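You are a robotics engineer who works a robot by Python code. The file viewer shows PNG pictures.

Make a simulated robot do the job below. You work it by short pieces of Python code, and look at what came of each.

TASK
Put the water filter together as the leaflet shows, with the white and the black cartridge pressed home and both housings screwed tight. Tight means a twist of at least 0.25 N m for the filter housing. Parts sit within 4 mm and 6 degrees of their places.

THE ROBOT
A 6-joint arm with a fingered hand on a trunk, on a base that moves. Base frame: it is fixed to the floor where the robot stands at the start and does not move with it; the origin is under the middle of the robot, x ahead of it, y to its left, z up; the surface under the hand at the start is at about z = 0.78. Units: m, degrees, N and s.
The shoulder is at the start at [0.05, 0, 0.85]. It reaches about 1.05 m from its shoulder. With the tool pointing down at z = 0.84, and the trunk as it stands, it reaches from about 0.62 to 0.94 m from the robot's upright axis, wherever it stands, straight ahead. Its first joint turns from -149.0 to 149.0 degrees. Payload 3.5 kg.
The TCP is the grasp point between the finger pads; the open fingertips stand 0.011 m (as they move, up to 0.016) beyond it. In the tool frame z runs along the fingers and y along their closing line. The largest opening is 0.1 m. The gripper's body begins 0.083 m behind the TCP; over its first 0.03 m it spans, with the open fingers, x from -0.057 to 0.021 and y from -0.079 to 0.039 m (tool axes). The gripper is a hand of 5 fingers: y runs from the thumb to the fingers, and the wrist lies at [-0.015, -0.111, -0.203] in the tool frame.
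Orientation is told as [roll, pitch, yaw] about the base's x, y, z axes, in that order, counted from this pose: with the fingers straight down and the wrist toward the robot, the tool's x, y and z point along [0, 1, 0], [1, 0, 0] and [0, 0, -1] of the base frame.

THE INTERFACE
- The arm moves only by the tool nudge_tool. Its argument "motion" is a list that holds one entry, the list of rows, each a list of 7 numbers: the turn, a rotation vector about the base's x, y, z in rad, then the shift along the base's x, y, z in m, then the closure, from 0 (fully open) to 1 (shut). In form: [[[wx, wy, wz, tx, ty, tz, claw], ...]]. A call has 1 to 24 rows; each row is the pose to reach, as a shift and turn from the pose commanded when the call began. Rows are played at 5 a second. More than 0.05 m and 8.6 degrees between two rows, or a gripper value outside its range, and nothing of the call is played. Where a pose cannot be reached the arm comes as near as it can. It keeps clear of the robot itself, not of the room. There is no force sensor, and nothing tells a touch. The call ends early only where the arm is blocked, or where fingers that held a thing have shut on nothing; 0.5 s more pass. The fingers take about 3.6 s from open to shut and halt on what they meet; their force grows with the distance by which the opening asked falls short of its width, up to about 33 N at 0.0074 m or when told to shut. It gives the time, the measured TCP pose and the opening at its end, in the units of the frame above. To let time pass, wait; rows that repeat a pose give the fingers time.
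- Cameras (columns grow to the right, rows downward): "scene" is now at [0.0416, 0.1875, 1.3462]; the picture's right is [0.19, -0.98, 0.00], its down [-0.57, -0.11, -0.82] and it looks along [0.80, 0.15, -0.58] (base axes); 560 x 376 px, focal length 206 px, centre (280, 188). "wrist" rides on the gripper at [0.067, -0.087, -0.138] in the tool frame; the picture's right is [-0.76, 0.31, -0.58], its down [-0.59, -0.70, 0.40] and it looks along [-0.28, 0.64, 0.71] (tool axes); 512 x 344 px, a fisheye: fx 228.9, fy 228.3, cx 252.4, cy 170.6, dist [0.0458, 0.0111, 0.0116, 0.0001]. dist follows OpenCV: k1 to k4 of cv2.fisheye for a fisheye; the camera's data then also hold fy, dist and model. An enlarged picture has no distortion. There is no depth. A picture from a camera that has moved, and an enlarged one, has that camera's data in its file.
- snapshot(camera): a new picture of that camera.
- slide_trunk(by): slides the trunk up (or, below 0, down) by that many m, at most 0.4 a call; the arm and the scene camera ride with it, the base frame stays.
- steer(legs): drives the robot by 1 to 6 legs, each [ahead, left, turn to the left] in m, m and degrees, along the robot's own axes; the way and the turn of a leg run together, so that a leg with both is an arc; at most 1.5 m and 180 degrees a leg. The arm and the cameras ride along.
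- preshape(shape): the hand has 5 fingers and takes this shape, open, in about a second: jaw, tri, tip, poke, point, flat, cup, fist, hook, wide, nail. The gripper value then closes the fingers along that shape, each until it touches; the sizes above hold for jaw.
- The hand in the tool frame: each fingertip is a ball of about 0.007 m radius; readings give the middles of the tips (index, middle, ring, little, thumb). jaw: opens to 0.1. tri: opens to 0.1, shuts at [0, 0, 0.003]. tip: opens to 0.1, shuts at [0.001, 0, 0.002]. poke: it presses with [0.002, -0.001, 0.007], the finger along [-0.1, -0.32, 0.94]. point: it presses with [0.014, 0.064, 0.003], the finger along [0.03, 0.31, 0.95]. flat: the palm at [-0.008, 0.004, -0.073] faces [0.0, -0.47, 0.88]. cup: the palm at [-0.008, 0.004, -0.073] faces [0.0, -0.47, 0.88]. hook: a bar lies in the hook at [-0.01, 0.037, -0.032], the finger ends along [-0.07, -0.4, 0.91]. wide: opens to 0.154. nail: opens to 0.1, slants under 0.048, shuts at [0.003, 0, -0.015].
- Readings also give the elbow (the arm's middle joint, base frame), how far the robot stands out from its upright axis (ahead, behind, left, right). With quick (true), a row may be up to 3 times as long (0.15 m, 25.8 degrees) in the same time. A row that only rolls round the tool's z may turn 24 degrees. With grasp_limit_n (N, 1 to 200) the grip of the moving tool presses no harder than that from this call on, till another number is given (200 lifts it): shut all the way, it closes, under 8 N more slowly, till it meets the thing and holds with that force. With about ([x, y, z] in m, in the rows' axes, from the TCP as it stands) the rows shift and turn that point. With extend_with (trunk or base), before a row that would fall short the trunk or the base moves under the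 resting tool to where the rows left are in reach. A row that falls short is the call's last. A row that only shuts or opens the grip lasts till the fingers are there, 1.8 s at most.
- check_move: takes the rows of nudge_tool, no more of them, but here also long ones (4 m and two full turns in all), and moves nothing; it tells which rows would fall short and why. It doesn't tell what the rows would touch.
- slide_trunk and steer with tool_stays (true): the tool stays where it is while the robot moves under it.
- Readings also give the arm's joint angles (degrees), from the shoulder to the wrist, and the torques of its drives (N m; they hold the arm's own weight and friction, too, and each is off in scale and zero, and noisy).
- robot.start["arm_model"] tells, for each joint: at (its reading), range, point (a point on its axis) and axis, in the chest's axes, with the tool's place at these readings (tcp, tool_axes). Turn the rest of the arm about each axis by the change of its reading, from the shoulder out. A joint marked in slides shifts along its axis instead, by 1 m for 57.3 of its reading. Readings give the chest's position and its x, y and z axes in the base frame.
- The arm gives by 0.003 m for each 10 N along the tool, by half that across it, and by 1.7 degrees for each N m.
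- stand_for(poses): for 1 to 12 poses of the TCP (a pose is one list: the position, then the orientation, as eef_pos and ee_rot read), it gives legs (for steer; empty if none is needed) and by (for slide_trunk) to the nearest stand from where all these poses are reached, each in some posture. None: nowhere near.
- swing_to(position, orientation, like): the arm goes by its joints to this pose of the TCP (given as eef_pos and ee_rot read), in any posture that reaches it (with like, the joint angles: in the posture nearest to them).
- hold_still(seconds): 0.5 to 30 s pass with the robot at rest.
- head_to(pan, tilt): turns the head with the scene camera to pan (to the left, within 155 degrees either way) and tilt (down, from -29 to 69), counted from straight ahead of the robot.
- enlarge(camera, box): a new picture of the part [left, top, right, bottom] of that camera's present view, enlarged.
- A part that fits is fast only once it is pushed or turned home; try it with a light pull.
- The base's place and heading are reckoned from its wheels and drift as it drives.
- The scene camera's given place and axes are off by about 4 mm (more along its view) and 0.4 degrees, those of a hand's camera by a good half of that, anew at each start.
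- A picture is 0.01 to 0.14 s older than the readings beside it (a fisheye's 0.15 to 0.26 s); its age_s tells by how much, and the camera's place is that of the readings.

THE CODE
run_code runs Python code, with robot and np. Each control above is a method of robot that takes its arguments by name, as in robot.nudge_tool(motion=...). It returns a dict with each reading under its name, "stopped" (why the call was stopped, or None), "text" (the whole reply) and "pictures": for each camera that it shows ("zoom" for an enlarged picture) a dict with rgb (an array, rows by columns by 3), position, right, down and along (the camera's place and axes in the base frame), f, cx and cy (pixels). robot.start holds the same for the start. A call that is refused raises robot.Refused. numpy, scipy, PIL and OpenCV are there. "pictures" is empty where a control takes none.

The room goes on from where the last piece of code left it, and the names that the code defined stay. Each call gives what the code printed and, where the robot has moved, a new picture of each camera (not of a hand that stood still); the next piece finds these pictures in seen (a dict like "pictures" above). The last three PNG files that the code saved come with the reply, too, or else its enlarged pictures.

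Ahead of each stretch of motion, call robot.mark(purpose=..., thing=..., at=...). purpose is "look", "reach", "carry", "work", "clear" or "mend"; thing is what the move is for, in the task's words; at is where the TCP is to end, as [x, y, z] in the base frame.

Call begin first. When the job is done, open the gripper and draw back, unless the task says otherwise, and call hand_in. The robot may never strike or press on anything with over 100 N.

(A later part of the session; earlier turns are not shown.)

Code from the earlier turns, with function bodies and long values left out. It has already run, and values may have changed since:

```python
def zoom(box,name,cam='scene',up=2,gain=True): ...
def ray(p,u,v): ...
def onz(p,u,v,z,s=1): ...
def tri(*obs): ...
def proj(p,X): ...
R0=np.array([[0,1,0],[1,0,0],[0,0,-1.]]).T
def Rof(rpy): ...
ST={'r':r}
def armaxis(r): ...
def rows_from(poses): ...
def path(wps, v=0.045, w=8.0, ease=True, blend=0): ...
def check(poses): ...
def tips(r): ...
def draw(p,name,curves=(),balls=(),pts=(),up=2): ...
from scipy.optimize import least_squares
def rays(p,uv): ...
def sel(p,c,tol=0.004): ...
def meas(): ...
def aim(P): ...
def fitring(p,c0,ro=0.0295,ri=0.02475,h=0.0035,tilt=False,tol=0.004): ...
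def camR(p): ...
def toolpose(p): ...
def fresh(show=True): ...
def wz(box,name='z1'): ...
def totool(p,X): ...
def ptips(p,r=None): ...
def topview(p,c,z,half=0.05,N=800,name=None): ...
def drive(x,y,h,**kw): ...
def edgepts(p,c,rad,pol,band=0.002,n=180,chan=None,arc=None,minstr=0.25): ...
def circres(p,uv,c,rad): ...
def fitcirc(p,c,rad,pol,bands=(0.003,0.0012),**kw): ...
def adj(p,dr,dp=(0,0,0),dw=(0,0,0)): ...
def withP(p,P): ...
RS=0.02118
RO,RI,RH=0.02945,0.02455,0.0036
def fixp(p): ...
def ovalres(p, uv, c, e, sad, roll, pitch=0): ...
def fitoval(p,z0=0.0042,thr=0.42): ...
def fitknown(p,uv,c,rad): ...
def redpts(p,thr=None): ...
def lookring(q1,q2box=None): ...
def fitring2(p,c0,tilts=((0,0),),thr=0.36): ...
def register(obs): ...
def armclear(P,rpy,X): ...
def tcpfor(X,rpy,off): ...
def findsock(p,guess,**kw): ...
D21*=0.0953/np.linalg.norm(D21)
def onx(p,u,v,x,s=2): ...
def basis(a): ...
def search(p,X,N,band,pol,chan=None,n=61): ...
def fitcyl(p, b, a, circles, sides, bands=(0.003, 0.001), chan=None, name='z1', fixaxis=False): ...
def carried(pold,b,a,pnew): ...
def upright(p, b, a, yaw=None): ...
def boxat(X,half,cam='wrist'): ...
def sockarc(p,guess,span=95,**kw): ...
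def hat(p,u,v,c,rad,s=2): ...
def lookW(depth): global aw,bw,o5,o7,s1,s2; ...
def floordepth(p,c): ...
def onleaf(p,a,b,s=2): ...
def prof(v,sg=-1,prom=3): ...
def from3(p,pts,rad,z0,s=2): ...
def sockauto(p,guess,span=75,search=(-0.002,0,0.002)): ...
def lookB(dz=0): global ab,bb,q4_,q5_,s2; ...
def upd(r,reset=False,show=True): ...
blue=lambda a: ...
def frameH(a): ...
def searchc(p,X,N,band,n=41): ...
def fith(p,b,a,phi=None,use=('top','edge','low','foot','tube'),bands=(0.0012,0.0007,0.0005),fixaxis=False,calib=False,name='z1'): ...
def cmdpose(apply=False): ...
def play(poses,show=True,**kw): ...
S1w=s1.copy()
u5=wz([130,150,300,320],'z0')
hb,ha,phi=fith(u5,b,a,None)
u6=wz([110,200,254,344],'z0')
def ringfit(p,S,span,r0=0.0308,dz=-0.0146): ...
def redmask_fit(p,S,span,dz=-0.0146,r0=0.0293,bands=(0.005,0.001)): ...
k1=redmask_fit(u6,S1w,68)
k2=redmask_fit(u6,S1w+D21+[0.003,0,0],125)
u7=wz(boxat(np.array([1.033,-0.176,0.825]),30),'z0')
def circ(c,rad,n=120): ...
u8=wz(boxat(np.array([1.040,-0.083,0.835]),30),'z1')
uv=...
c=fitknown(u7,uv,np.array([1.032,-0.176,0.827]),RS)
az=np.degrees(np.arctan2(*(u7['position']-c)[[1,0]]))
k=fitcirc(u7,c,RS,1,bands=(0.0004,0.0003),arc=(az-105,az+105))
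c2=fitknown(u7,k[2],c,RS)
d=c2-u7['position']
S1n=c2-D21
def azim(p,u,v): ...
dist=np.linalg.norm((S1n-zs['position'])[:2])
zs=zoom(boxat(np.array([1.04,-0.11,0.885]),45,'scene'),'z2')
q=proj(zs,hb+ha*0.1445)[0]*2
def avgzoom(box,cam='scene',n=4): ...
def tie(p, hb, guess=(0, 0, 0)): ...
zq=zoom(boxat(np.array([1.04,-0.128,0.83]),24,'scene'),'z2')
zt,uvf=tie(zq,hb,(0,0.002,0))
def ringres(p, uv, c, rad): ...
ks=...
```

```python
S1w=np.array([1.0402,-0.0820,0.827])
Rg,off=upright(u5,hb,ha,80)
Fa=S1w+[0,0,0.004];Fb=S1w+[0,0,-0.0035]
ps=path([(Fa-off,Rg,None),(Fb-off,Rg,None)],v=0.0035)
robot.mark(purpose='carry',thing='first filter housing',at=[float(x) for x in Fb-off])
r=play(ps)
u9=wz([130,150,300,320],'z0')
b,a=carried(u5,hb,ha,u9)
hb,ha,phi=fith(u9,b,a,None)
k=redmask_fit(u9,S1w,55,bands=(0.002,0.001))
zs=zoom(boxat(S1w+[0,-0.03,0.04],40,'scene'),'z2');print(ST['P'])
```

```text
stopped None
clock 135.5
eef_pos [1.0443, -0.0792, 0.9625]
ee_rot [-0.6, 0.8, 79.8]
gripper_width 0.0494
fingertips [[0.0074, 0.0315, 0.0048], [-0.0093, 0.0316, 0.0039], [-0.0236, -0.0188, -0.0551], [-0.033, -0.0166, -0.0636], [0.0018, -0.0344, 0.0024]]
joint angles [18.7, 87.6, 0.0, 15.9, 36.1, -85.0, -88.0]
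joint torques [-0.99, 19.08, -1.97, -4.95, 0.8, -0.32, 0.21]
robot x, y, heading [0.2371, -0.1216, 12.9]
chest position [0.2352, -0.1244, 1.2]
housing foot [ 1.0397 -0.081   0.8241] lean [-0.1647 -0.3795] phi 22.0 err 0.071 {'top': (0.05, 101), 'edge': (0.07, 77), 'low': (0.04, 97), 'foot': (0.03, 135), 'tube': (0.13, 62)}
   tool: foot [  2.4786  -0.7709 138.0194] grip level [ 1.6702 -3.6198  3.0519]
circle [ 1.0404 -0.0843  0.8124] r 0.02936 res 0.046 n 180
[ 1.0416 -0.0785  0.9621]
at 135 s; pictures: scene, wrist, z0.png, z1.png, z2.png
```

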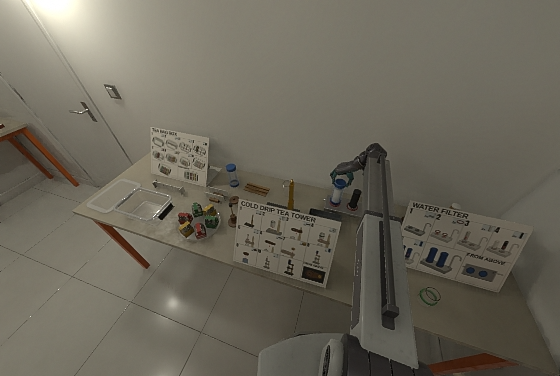

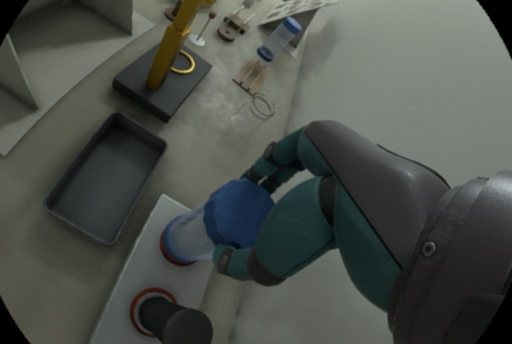

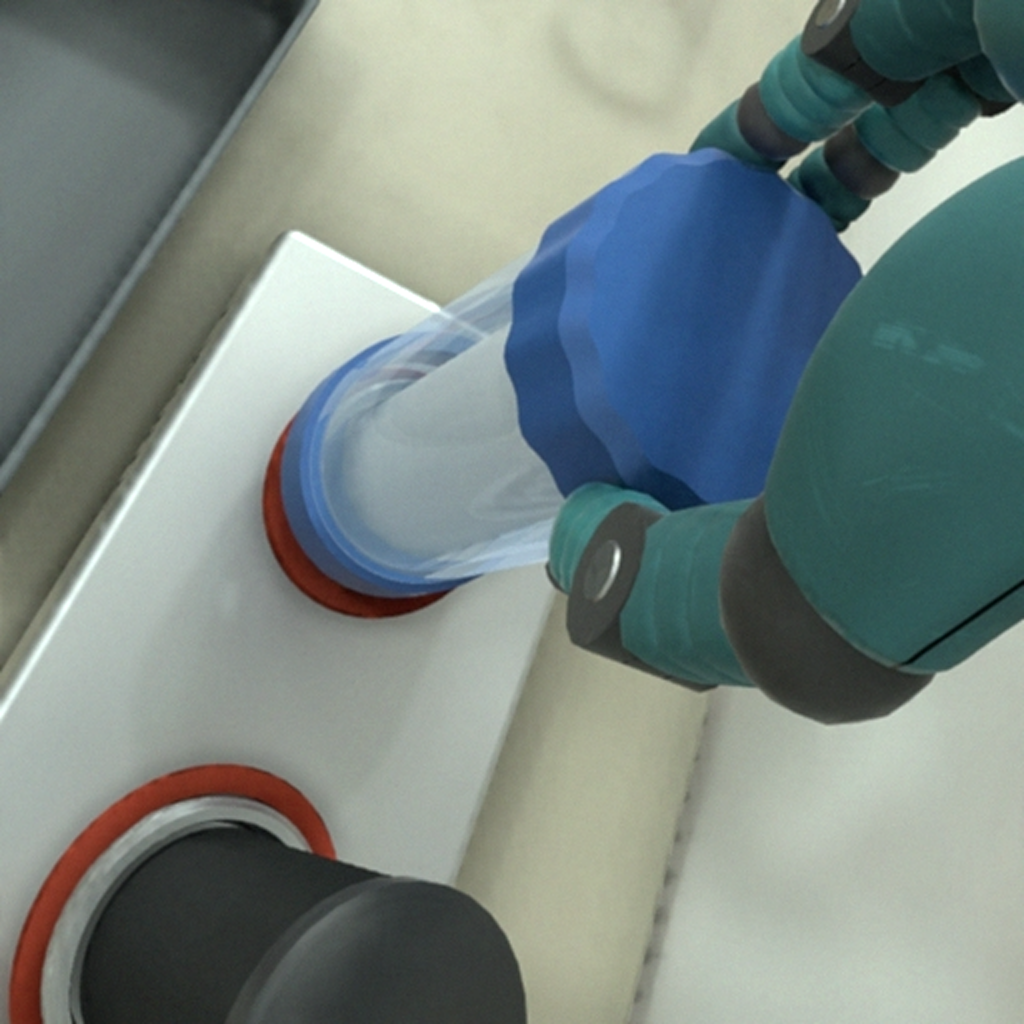

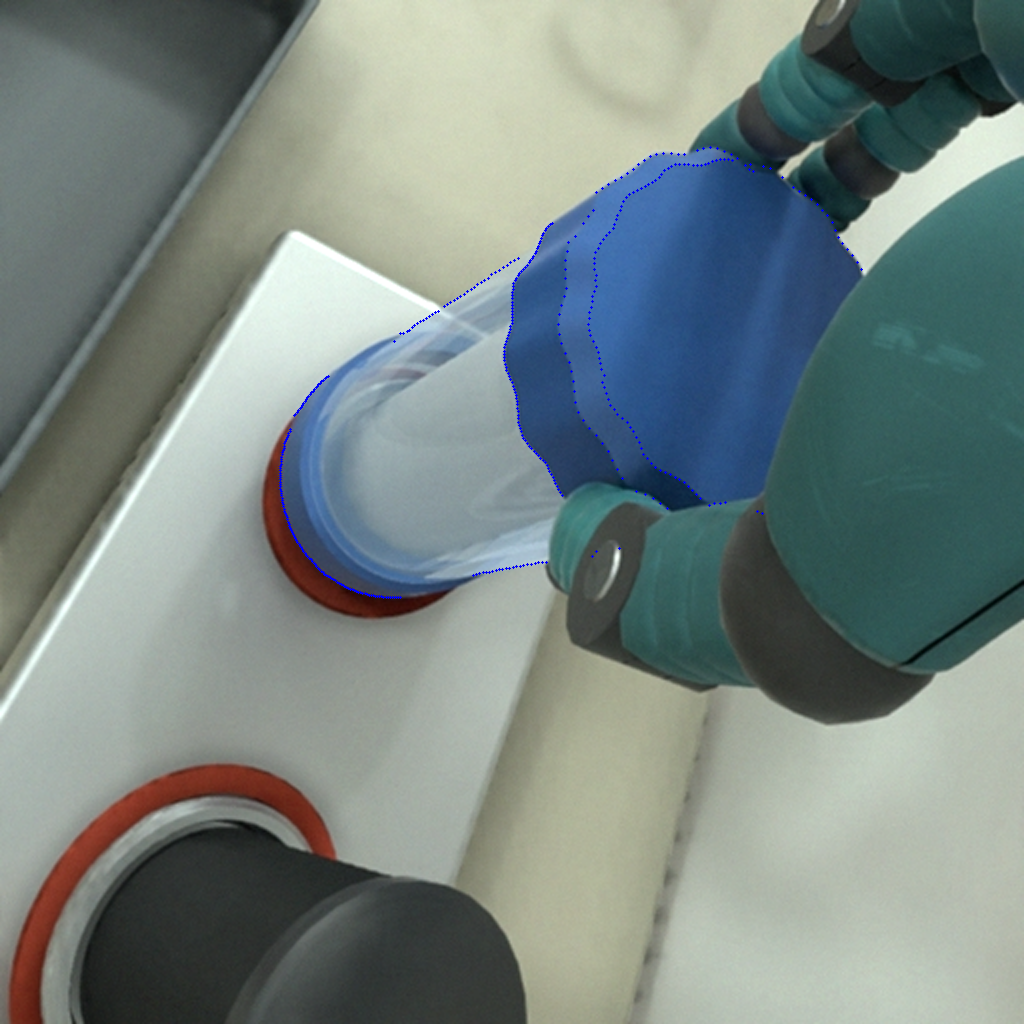

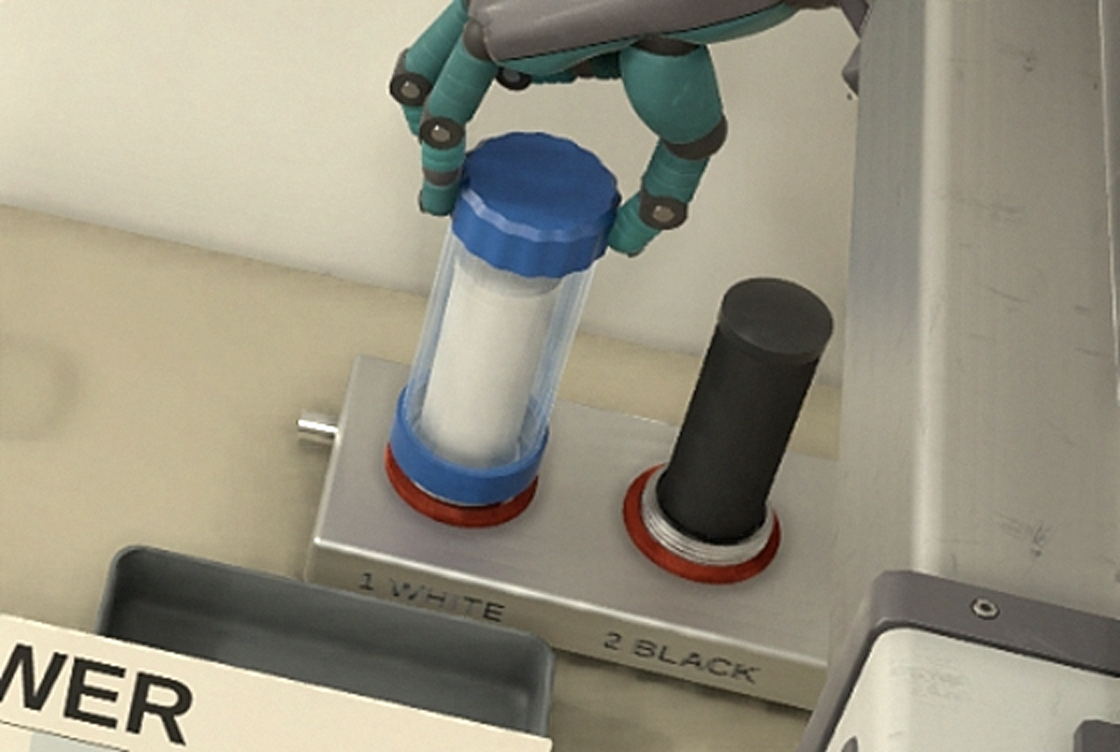

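```python
zq2=zoom(boxat(np.array([1.04,-0.128,0.83]),24,'scene'),'z2')
zt2=dict(zq2);zt2['position']=zq2['position']+(zt['position']-zq['position'])
def footfit(p,c,span=80):
    c=np.array(c,float);az=np.degrees(np.arctan2(*(p['position']-c)[[1,0]]))
    for band in (0.003,0.0012):
        uv=edgepts(p,c,0.02916,-1,band,arc=(az-span,az+span),chan=lambda f:np.clip(f[...,2]-f[...,1],-5,100))
        s=least_squares(lambda x:1000*circres(p,uv,[x[0],x[1],c[2]],0.02916),c[:2],loss='cauchy',f_scale=0.2,x_scale=0.001);c[:2]=s.x
    print('foot',c,np.median(abs(s.fun)));return c,uv
for p,z in ((zt,0.840),(zt2,0.8241)):
    footfit(p,[1.04,-0.082,z]);redmask_fit(p,S1w,80,bands=(0.003,0.001));redmask_fit(p,np.array([1.0335,-0.176,0.827]),110,bands=(0.003,0.001))
u10=wz(boxat(np.array([1.040,-0.083,0.83]),30),'z1')
```

```text
foot [ 1.0387 -0.0827  0.84  ] 0.10940964881642201
circle [ 1.0404 -0.0825  0.8124] r 0.02976 res 0.047 n 180
circle [ 1.0331 -0.1759  0.8124] r 0.02988 res 0.104 n 178
foot [ 1.0419 -0.0818  0.8241] 0.1654736197363258
circle [ 1.0404 -0.0825  0.8124] r 0.02972 res 0.067 n 180
circle [ 1.033  -0.176   0.8124] r 0.02975 res 0.085 n 176
at 135 s; pictures: z2.png, z1.png
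```

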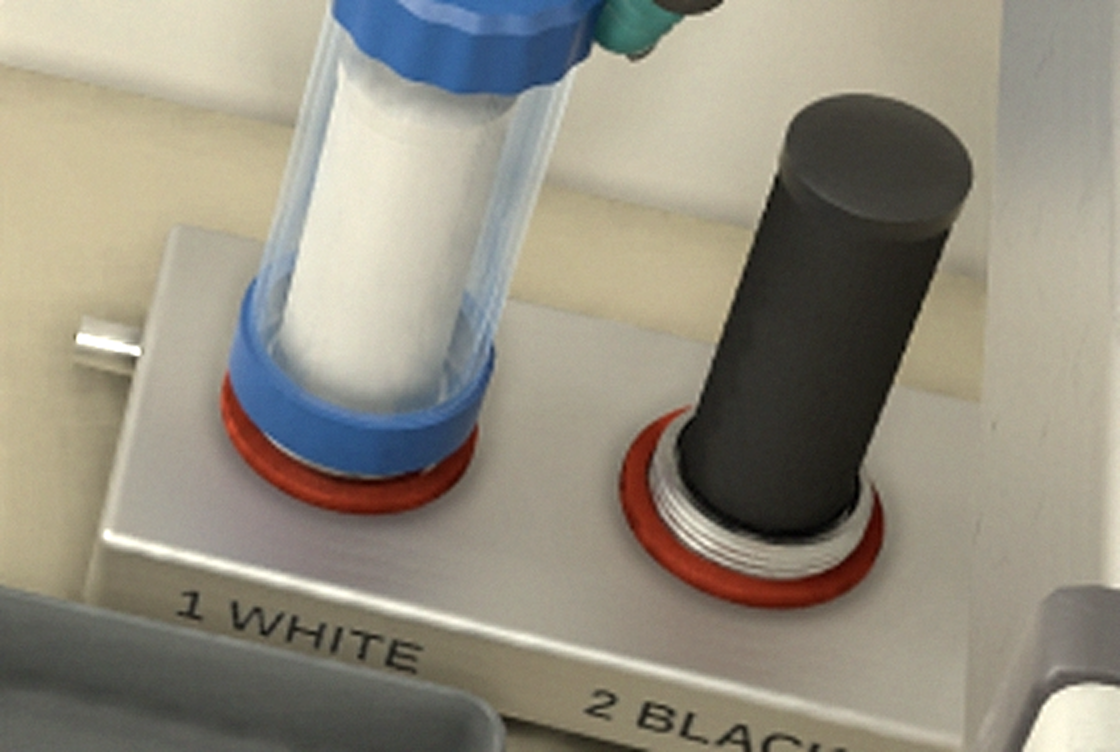

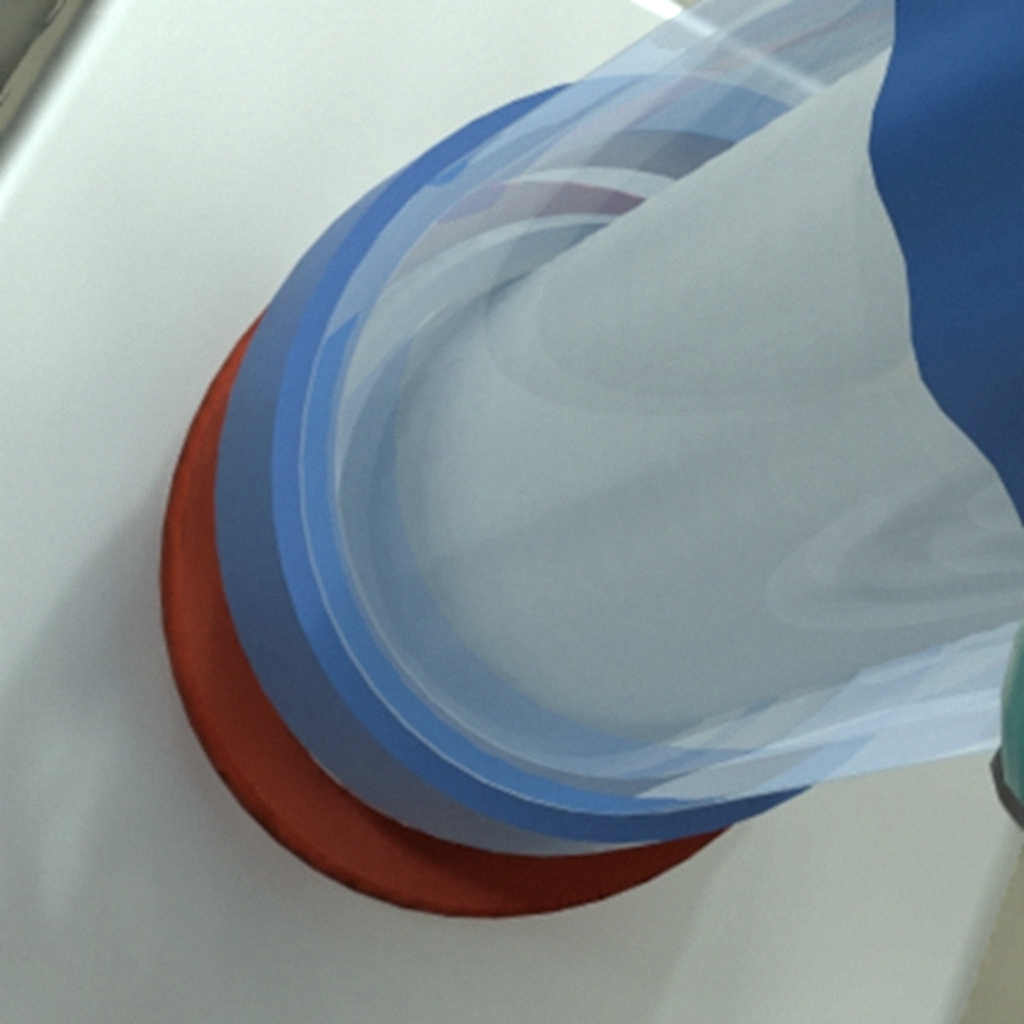

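```python
def yawof(R): return R.as_euler('xyz',degrees=True)[2]
def stroke(axis,gc,dyaw,dz,g=None,step=8.0,Rstart=None):
    # turn about the upright line through axis (xy); gc: grip centre in the tool frame
    R1=ST['R'] if Rstart is None else Rstart;z0=ST['P'][2];n=int(np.ceil(abs(dyaw)/step+1));w=np.ones(n);w[0]=w[-1]=0.5;s=np.cumsum(w)/w.sum();out=[]
    e0=ST['P'][:2]-(axis[:2]-R1.apply(R0@gc)[:2])
    for t in s:
        R=Rof([0,0,dyaw*t])*R1;o=R.apply(R0@gc)
        out.append((np.r_[axis[:2]-o[:2]+e0*max(0,1-abs(dyaw)*t/15),z0+dz*t],R,ST['g'] if g is None else g))
    return out
AX1=np.array([1.0396,-0.0816]);gc=np.array([0.0010,-0.0036,0.0035])
print(ST['P']+ST['R'].apply(R0@gc))
ps=stroke(AX1,gc,-170,-0.002);check(ps)
robot.mark(purpose='work',thing='first filter housing',at=[float(x) for x in ps[-1][0]])
r=play(ps)
u11=wz([130,150,300,320],'z0')
b,a=carried(u9,hb,ha,u11)
hb,ha,phi=fith(u11,b,a,None)
k=redmask_fit(u11,S1w,55,bands=(0.002,0.001))
def scenecheck(z,S=None):
    global zq2,zt2
    zq2=zoom(boxat(np.array([1.04,-0.128,0.83]),24,'scene'),'z2');zt2=dict(zq2);zt2['position']=zq2['position']+(zt['position']-zq['position'])
    footfit(zt2,[1.0405,-0.0816,z]);redmask_fit(zt2,S1w,70,bands=(0.003,0.001));redmask_fit(zt2,np.array([1.0335,-0.176,0.827]),110,bands=(0.003,0.001))
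scenecheck(hb[2]);print(ST['P'])
```

```text
[ 1.04   -0.082   0.9587]
every row is in reach
fingertips at the last pose, as now bent (base frame): [[1.047, -0.116, 0.956], [1.03, -0.117, 0.956], [1.016, -0.067, 1.016], [1.007, -0.069, 1.024], [1.04, -0.051, 0.958]]
stopped None
clock 140.4
eef_pos [1.0428, -0.0819, 0.962]
ee_rot [0.1, 1.1, -90.0]
gripper_width 0.0483
fingertips [[0.0094, 0.0302, 0.0041], [-0.0082, 0.0317, 0.0044], [-0.0236, -0.0188, -0.0551], [-0.033, -0.0166, -0.0636], [0.0007, -0.0353, 0.003]]
joint angles [2.5, 87.5, 0.0, 15.8, -35.4, -94.1, 100.1]
joint torques [5.35, 15.81, -1.87, -10.85, -1.3, -2.16, -0.07]
robot x, y, heading [0.2371, -0.1216, 13.0]
chest position [0.2363, -0.1229, 1.2001]
housing foot [ 1.0413 -0.0807  0.8221] lean [-0.1954 -0.0116] phi 11.5 err 0.071 {'top': (0.04, 104), 'edge': (0.11, 69), 'low': (0.05, 98), 'foot': (0.04, 130), 'tube': (0.11, 60)}
   tool: foot [  2.2684  -2.1578 138.1476] grip level [ 2.2534 -4.4949  3.1678]
circle [ 1.0409 -0.0812  0.8124] r 0.02966 res 0.035 n 180
foot [ 1.0435 -0.0817  0.8221] 0.4106347422560327
circle [ 1.0367 -0.0819  0.8124] r 0.02700 res 0.350 n 124
circle [ 1.0356 -0.1767  0.8124] r 0.02998 res 0.293 n 125
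[ 1.0386 -0.0853  0.9601]
at 140 s; pictures: scene, wrist, z0.png, z1.png, z2.png
```

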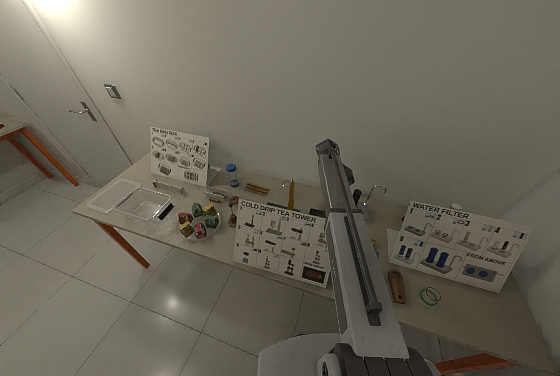

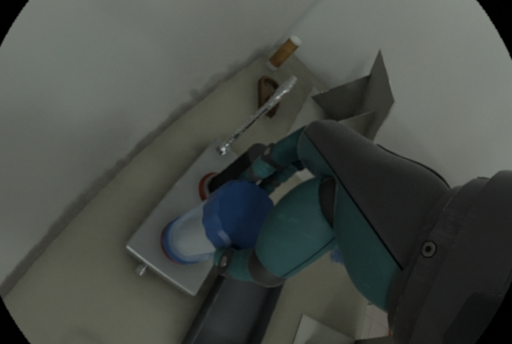

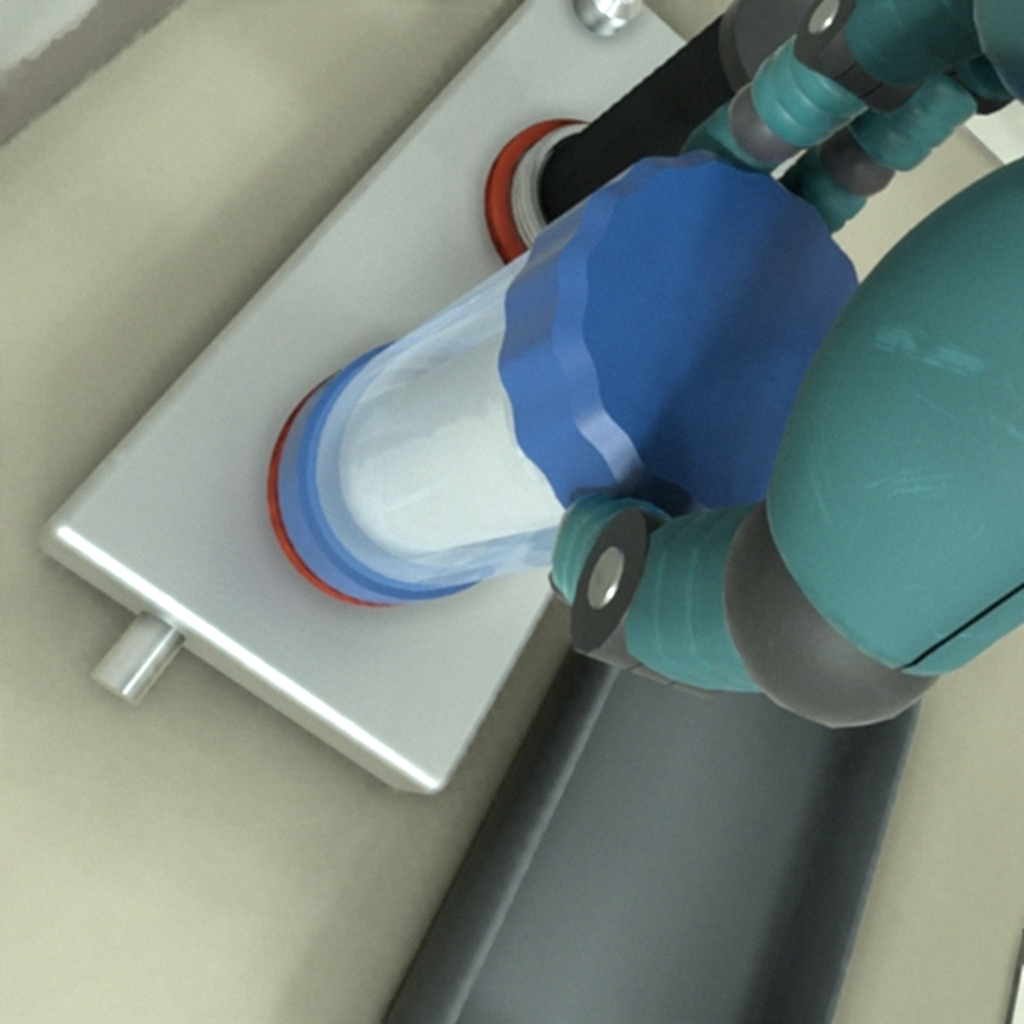

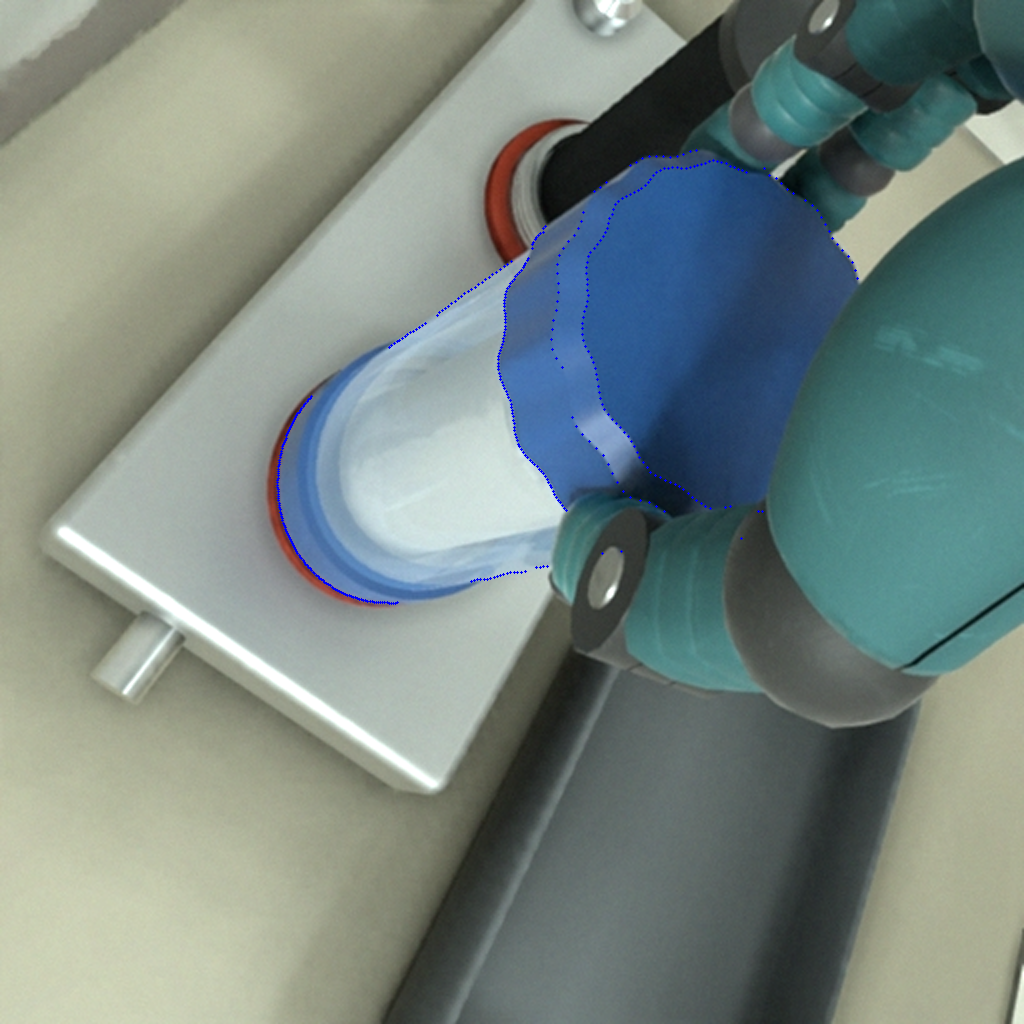

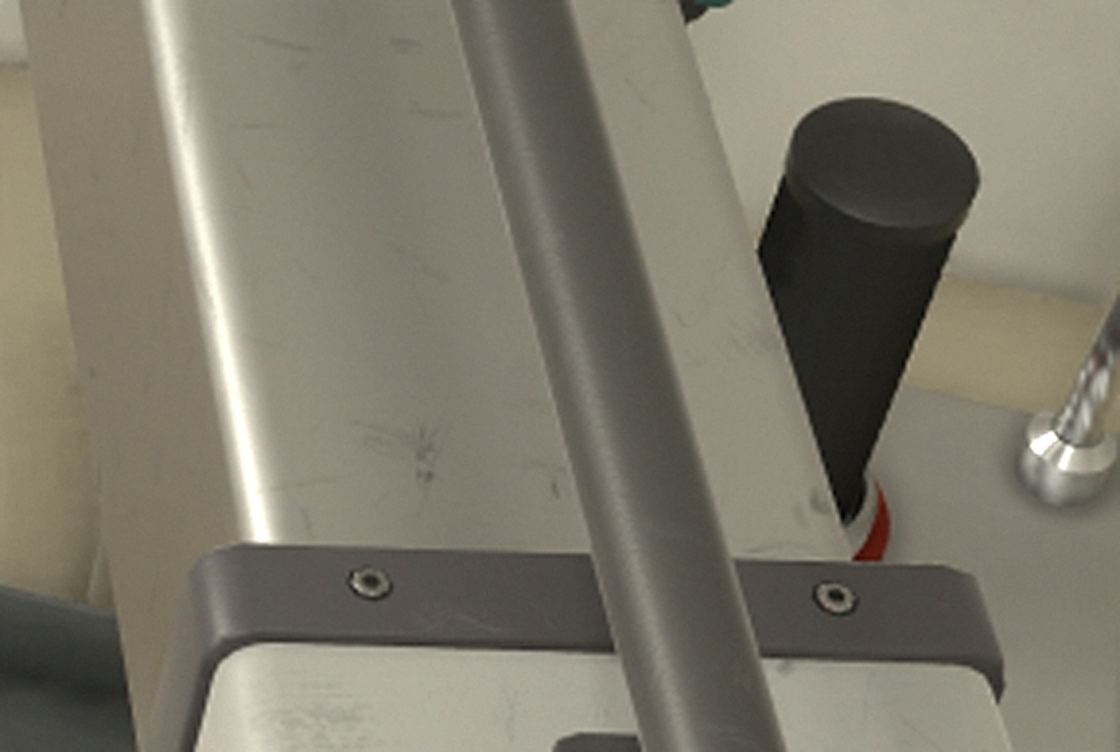

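```python
P=ST['P']+[0.003,0.0025,0.001]
r=play([(P,ST['R'],0.27),(P,ST['R'],0.27),(P,ST['R'],0.27)])
u12=wz([130,150,300,320],'z0')
def refit(p,b,a,rng=(-0.002,0,0.002)):
    import io,contextlib;best=None
    for dx in rng:
      for dy in rng:
        try:
            with contextlib.redirect_stdout(io.StringIO()): o=fith(p,b+[dx,dy,0],a,None,name=None)
        except Exception: continue
        if best is None or fith.err<best[0]: best=(fith.err,o)
    return fith(p,*best[1],bands=(0.0005,))
hb,ha,phi=refit(u12,hb+[0.002,0.002,0.002],np.array([0,0,1.]))
k=redmask_fit(u12,S1w+[0.002,0.002,0],55,bands=(0.004,0.001));print(ST['P'])
```

```text
stopped None
clock 141.5
eef_pos [1.0425, -0.0835, 0.9615]
ee_rot [0.0, 1.0, -90.1]
gripper_width 0.0676
fingertips [[0.01, 0.0394, 0.0037], [-0.0088, 0.039, 0.0042], [-0.0235, -0.0193, -0.0513], [-0.0323, -0.0176, -0.0593], [0.0006, -0.0427, 0.0025]]
joint angles [2.5, 87.4, 0.0, 15.9, -35.5, -94.2, 100.1]
joint torques [-0.08, 20.85, -1.9, -2.42, -0.62, 0.01, 0.08]
robot x, y, heading [0.237, -0.1217, 12.9]
chest position [0.2354, -0.1246, 1.2007]
housing foot [ 1.045  -0.0773  0.8236] lean [-0.017  -0.1494] phi 11.8 err 0.068 {'top': (0.03, 106), 'edge': (0.09, 80), 'low': (0.04, 104), 'foot': (0.03, 131), 'tube': (0.08, 54)}
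   tool: foot [  3.5113  -2.9802 137.6396] grip level [ 3.3832 -5.0223  2.6551]
circle [ 1.0442 -0.0783  0.8124] r 0.02981 res 0.033 n 180
[ 1.0416 -0.0828  0.9611]
at 141 s; pictures: scene, wrist, z0.png, z1.png
```

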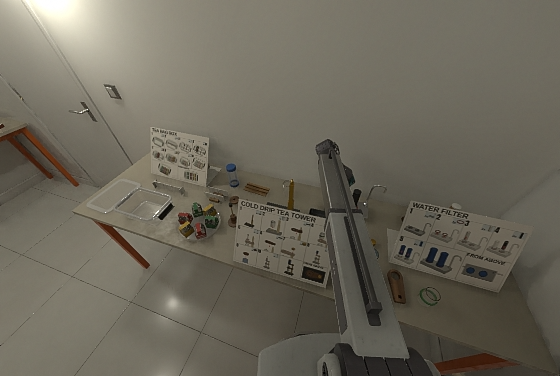

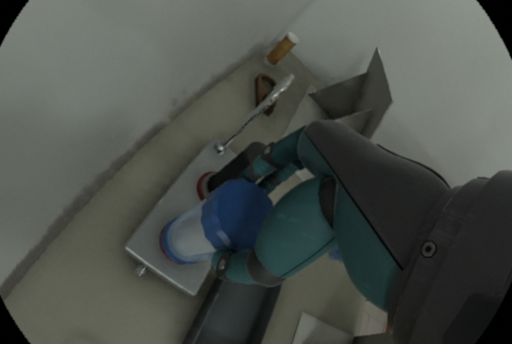

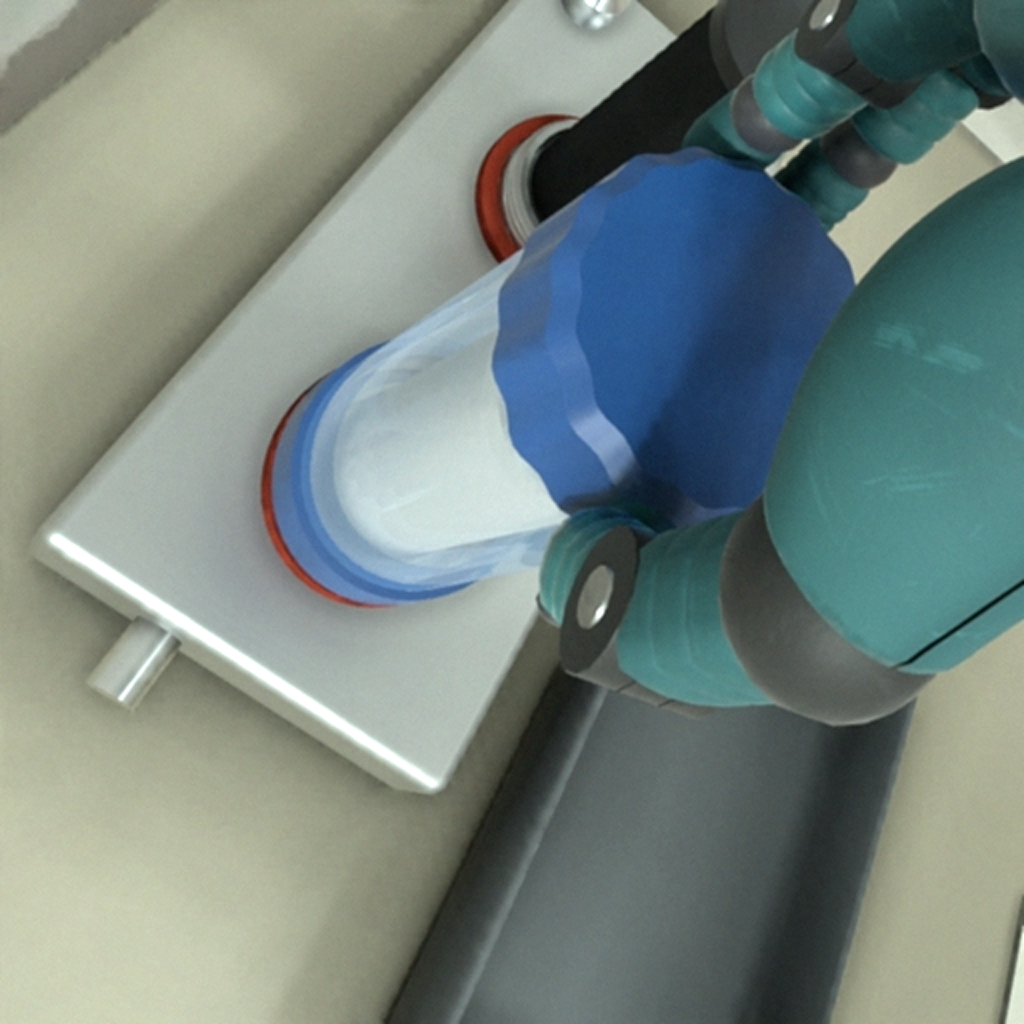

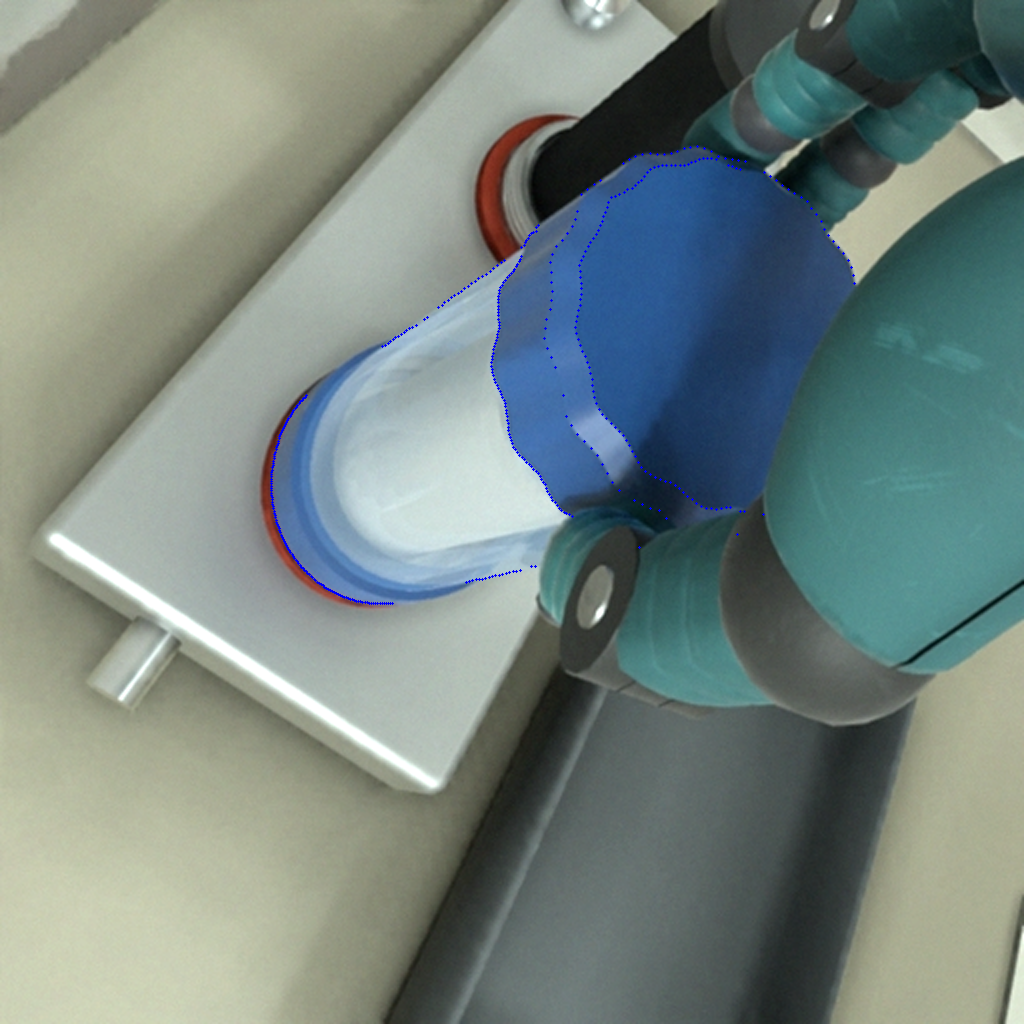

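```python
CAL={-90:(hb+ha*0.135).copy()}
gc=np.array([0.0008,-0.0035,0.0035])
def sweep(Afun,yaw1,z1,g=None,step=8.3,tilt=None,g_from=0.0):
    y0=yawof(ST['R']);dy=yaw1-y0;z0=ST['P'][2];n=int(np.ceil(abs(dy)/step+1));w=np.ones(n);w[0]=w[-1]=0.5;s=np.cumsum(w)/w.sum();out=[]
    e0=ST['P'][:2]-(Afun(y0)[:2]-ST['R'].apply(R0@gc)[:2])
    for t in s:
        R=Rof([0,0,dy*t])*ST['R'];o=R.apply(R0@gc)
        gg=ST['g'] if g is None else ST['g']+(g-ST['g'])*np.clip((t-g_from)/(1-g_from),0,1)
        out.append((np.r_[Afun(y0+dy*t)[:2]-o[:2]+e0*max(0,1-abs(dy)*t/15),z0+(z1-z0)*t],R,float(gg)))
    return out
Alin=lambda y: np.array([np.interp(y,[-90,80],[1.045,1.0395]),np.interp(y,[-90,80],[-0.0777,-0.0816])])
ps=sweep(Alin,-5,0.9605)
robot.mark(purpose='work',thing='first filter housing',at=[1.0412,-0.0782,0.9605])
r=play(ps)
u13=wz([130,150,300,320],'z0')
hb,ha,phi=refit(u13,np.r_[Alin(-5),hb[2]],np.array([0,0,1.]),rng=(-0.003,-0.0015,0,0.0015,0.003))
CAL[-5]=(hb+ha*0.135).copy()
r=play(sweep(Alin,80,0.9605))
u14=wz([130,150,300,320],'z0')
hb,ha,phi=refit(u14,np.r_[Alin(80),hb[2]],np.array([0,0,1.]))
CAL[80]=(hb+ha*0.135).copy();print(CAL)
k=redmask_fit(u14,S1w,55,bands=(0.004,0.001))
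scenecheck(hb[2])
```

```text
stopped None
clock 144.5
eef_pos [1.0468, -0.0798, 0.9611]
ee_rot [-0.2, 0.7, -4.8]
gripper_width 0.0734
fingertips [[0.0089, 0.043, 0.0027], [-0.0089, 0.0441, 0.0043], [-0.0231, -0.0161, -0.0409], [-0.0331, -0.0162, -0.0489], [0.0012, -0.0442, 0.003]]
joint angles [10.7, 87.0, 0.0, 10.0, -5.7, -51.1, 9.4]
joint torques [-0.3, 18.75, -1.89, -2.27, 0.04, 0.92, 0.15]
robot x, y, heading [0.2371, -0.1216, 12.9]
chest position [0.2353, -0.1247, 1.2007]
housing foot [ 1.04   -0.0769  0.8223] lean [ 0.2062 -0.2284] phi 11.6 err 0.059 {'top': (0.02, 96), 'edge': (0.05, 93), 'low': (0.05, 138), 'foot': (0.03, 138), 'tube': (0.05, 72)}
   tool: foot [  3.6172  -4.1213 138.2504] grip level [ 2.8398 -5.4698  3.2594]
stopped None
clock 147.4
eef_pos [1.0415, -0.0777, 0.9608]
ee_rot [-0.2, 0.7, 80.1]
gripper_width 0.0734
fingertips [[0.0089, 0.043, 0.0027], [-0.0089, 0.0441, 0.0043], [-0.0231, -0.0161, -0.0409], [-0.0331, -0.0162, -0.0489], [0.0012, -0.0442, 0.003]]
joint angles [18.7, 87.4, 0.0, 15.9, 36.2, -85.2, -88.3]
joint torques [-0.56, 20.64, -1.79, -2.29, 0.78, 0.22, 0.18]
robot x, y, heading [0.2371, -0.1216, 13.0]
chest position [0.2355, -0.1249, 1.2007]
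housing foot [ 1.0403 -0.0821  0.8231] lean [0.2538 0.2065] phi 12.3 err 0.068 {'top': (0.05, 98), 'edge': (0.08, 87), 'low': (0.05, 140), 'foot': (0.03, 132), 'tube': (0.12, 66)}
   tool: foot [  0.3509  -1.7485 137.4466] grip level [-0.5925 -3.2563  2.4583]
{-90: array([ 1.045 , -0.0777,  0.9586]), -5: array([ 1.0405, -0.0774,  0.9573]), 80: array([ 1.0409, -0.0816,  0.9581])}
circle [ 1.0399 -0.0828  0.8124] r 0.02952 res 0.035 n 180
foot [ 1.0413 -0.0819  0.8231] 0.09987172828516272
circle [ 1.0402 -0.0826  0.8124] r 0.02974 res 0.076 n 180
circle [ 1.0328 -0.176   0.8124] r 0.02980 res 0.087 n 175
at 147 s; pictures: scene, wrist, z0.png, z1.png, z2.png
```

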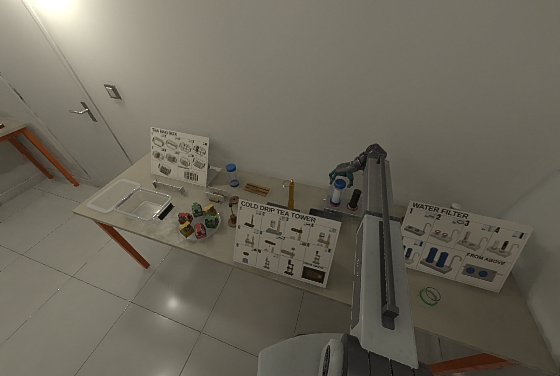

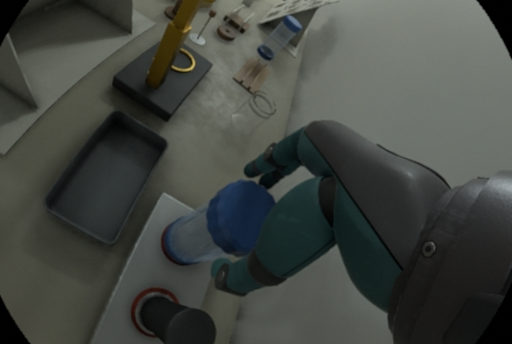

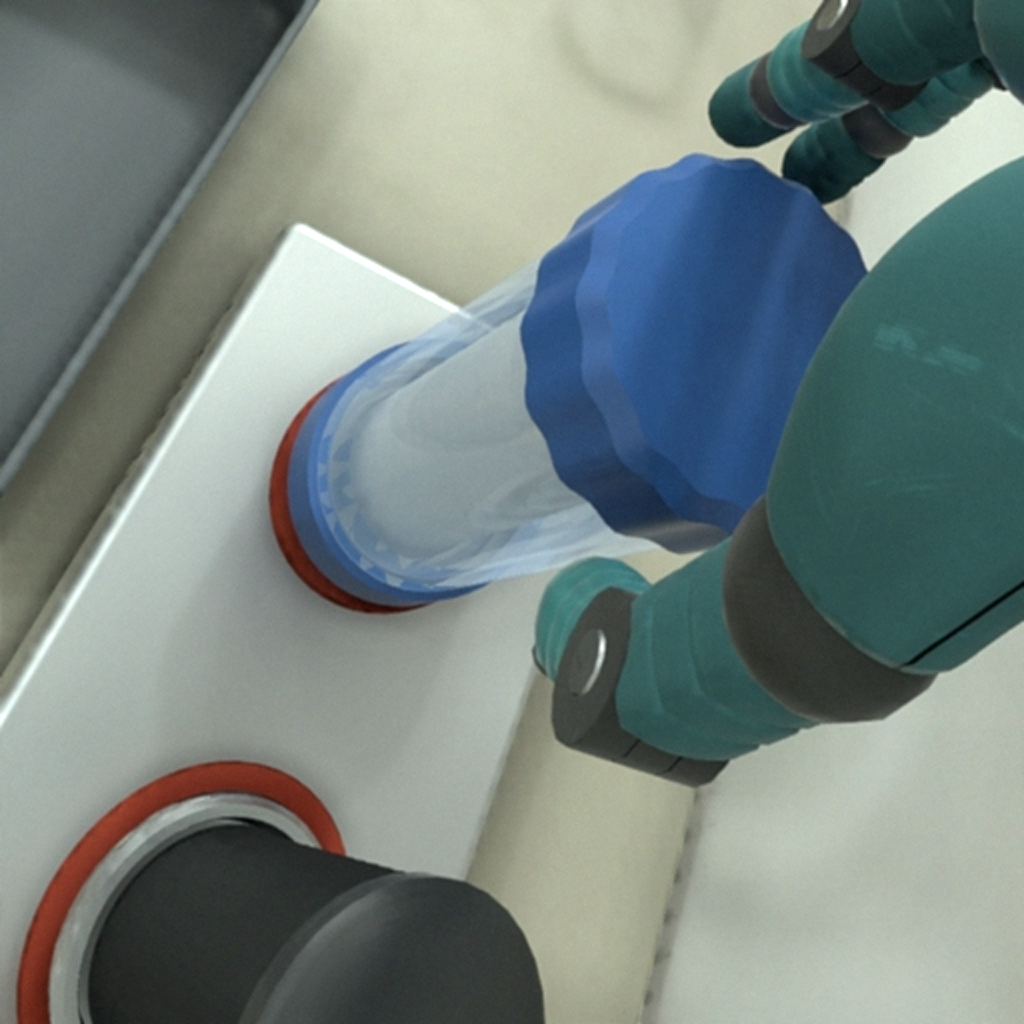

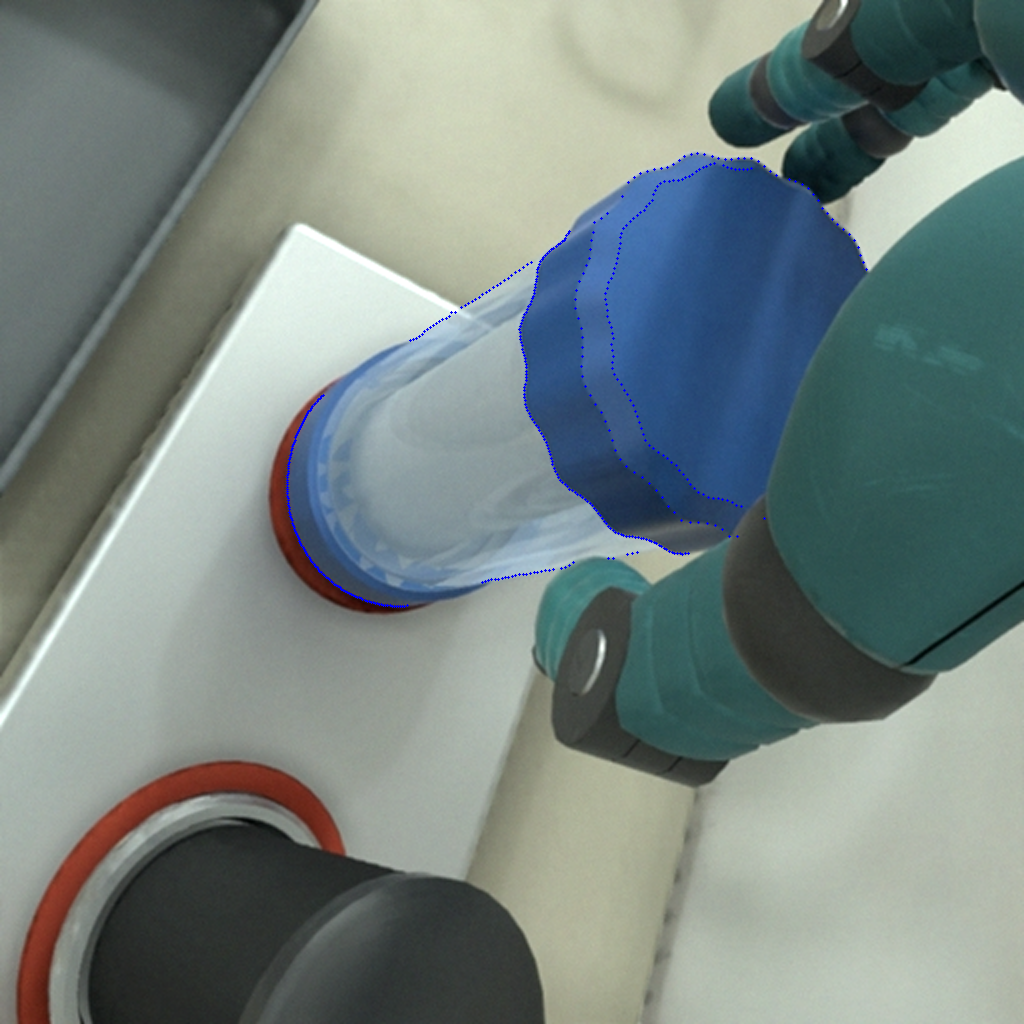

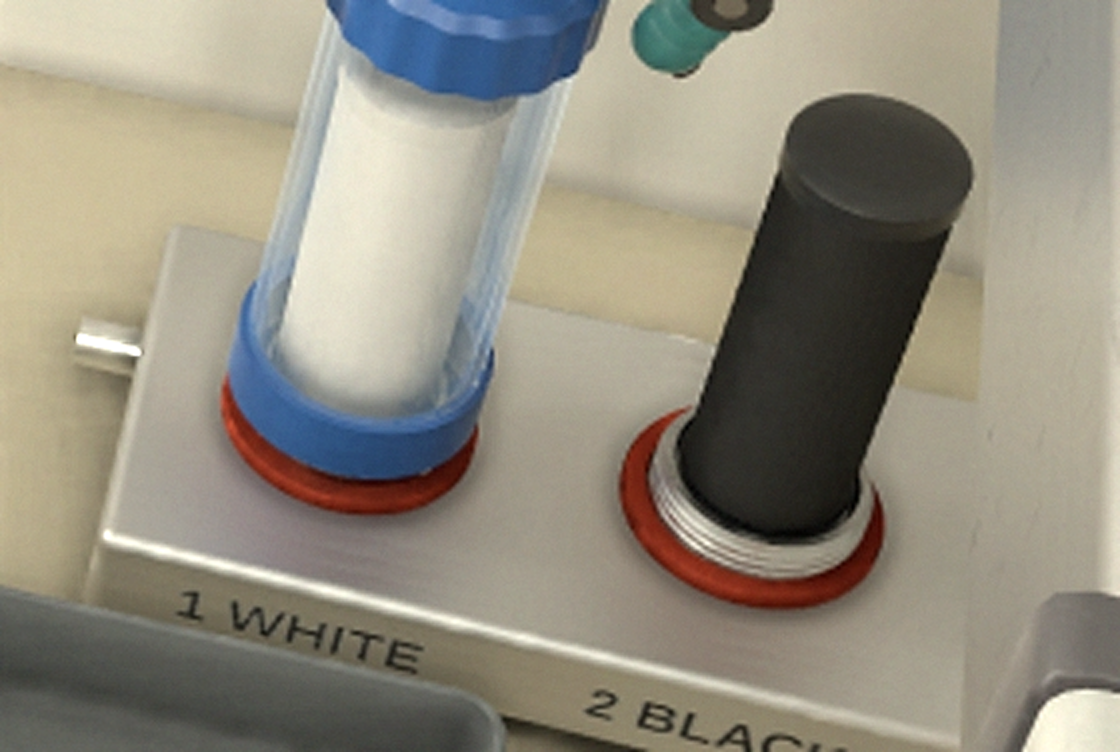

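```python
def mkA(CAL):
    ys=np.array(list(CAL));B=lambda y:np.c_[np.ones(np.size(y)),np.cos(np.radians(y)),np.sin(np.radians(y))]
    C=np.linalg.lstsq(B(ys),np.array(list(CAL.values())),rcond=None)[0]
    return lambda y:(B(np.array([y]))@C)[0]
A1=mkA(CAL)
PITCH=0.003
def grip(lim): return play([(ST['P'],ST['R'],1.0)],grasp_limit_n=lim)
ph0=np.degrees(phi)
r=grip(16)
ps=sweep(A1,-90,ST['P'][2]-0.0014)
robot.mark(purpose='work',thing='first filter housing',at=[float(x) for x in ps[-1][0]])
r=play(ps)
u15=wz([130,150,300,320],'z0')
hb,ha,phi=refit(u15,np.r_[A1(-90)[:2],hb[2]-0.001],np.array([0,0,1.]))
print('slip mod 22.5: %.1f'%((np.degrees(phi)-(ph0-170)+4)%22.5-4))
```

```text
stopped None
clock 149.1
eef_pos [1.0415, -0.0774, 0.9609]
ee_rot [-0.3, 0.8, 79.9]
gripper_width 0.0498
fingertips [[0.0094, 0.0297, 0.0038], [-0.0082, 0.0315, 0.0043], [-0.0227, -0.0184, -0.0453], [-0.031, -0.0169, -0.0546], [0.0001, -0.0352, 0.0034]]
joint angles [18.7, 87.4, 0.0, 15.9, 36.2, -85.1, -88.1]
joint torques [0.31, 20.91, -1.94, -2.6, 0.56, 0.1, 0.14]
robot x, y, heading [0.2371, -0.1217, 12.9]
chest position [0.2354, -0.1248, 1.2007]
stopped None
clock 154.0
eef_pos [1.0469, -0.0808, 0.9595]
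ee_rot [0.1, 0.8, -90.0]
gripper_width 0.0483
fingertips [[0.0088, 0.0311, 0.004], [-0.0101, 0.0319, 0.0045], [-0.0225, -0.0203, -0.0541], [-0.0319, -0.0174, -0.0618], [0.0001, -0.0352, 0.0034]]
joint angles [2.4, 87.3, 0.0, 16.1, -35.6, -94.0, 100.3]
joint torques [0.5, 19.55, -2.05, -8.09, -0.79, -1.19, 0.04]
robot x, y, heading [0.2371, -0.1217, 12.9]
chest position [0.2361, -0.124, 1.2005]
housing foot [ 1.0434 -0.077   0.8219] lean [ 0.0397 -0.2328] phi 22.3 err 0.066 {'top': (0.02, 101), 'edge': (0.08, 72), 'low': (0.05, 93), 'foot': (0.04, 129), 'tube': (0.09, 56)}
   tool: foot [ -1.1452  -2.1853 137.2698] grip level [-0.7062 -3.642   2.2783]
slip mod 22.5: -0.0
at 154 s; pictures: scene, wrist, z0.png, z1.png
```

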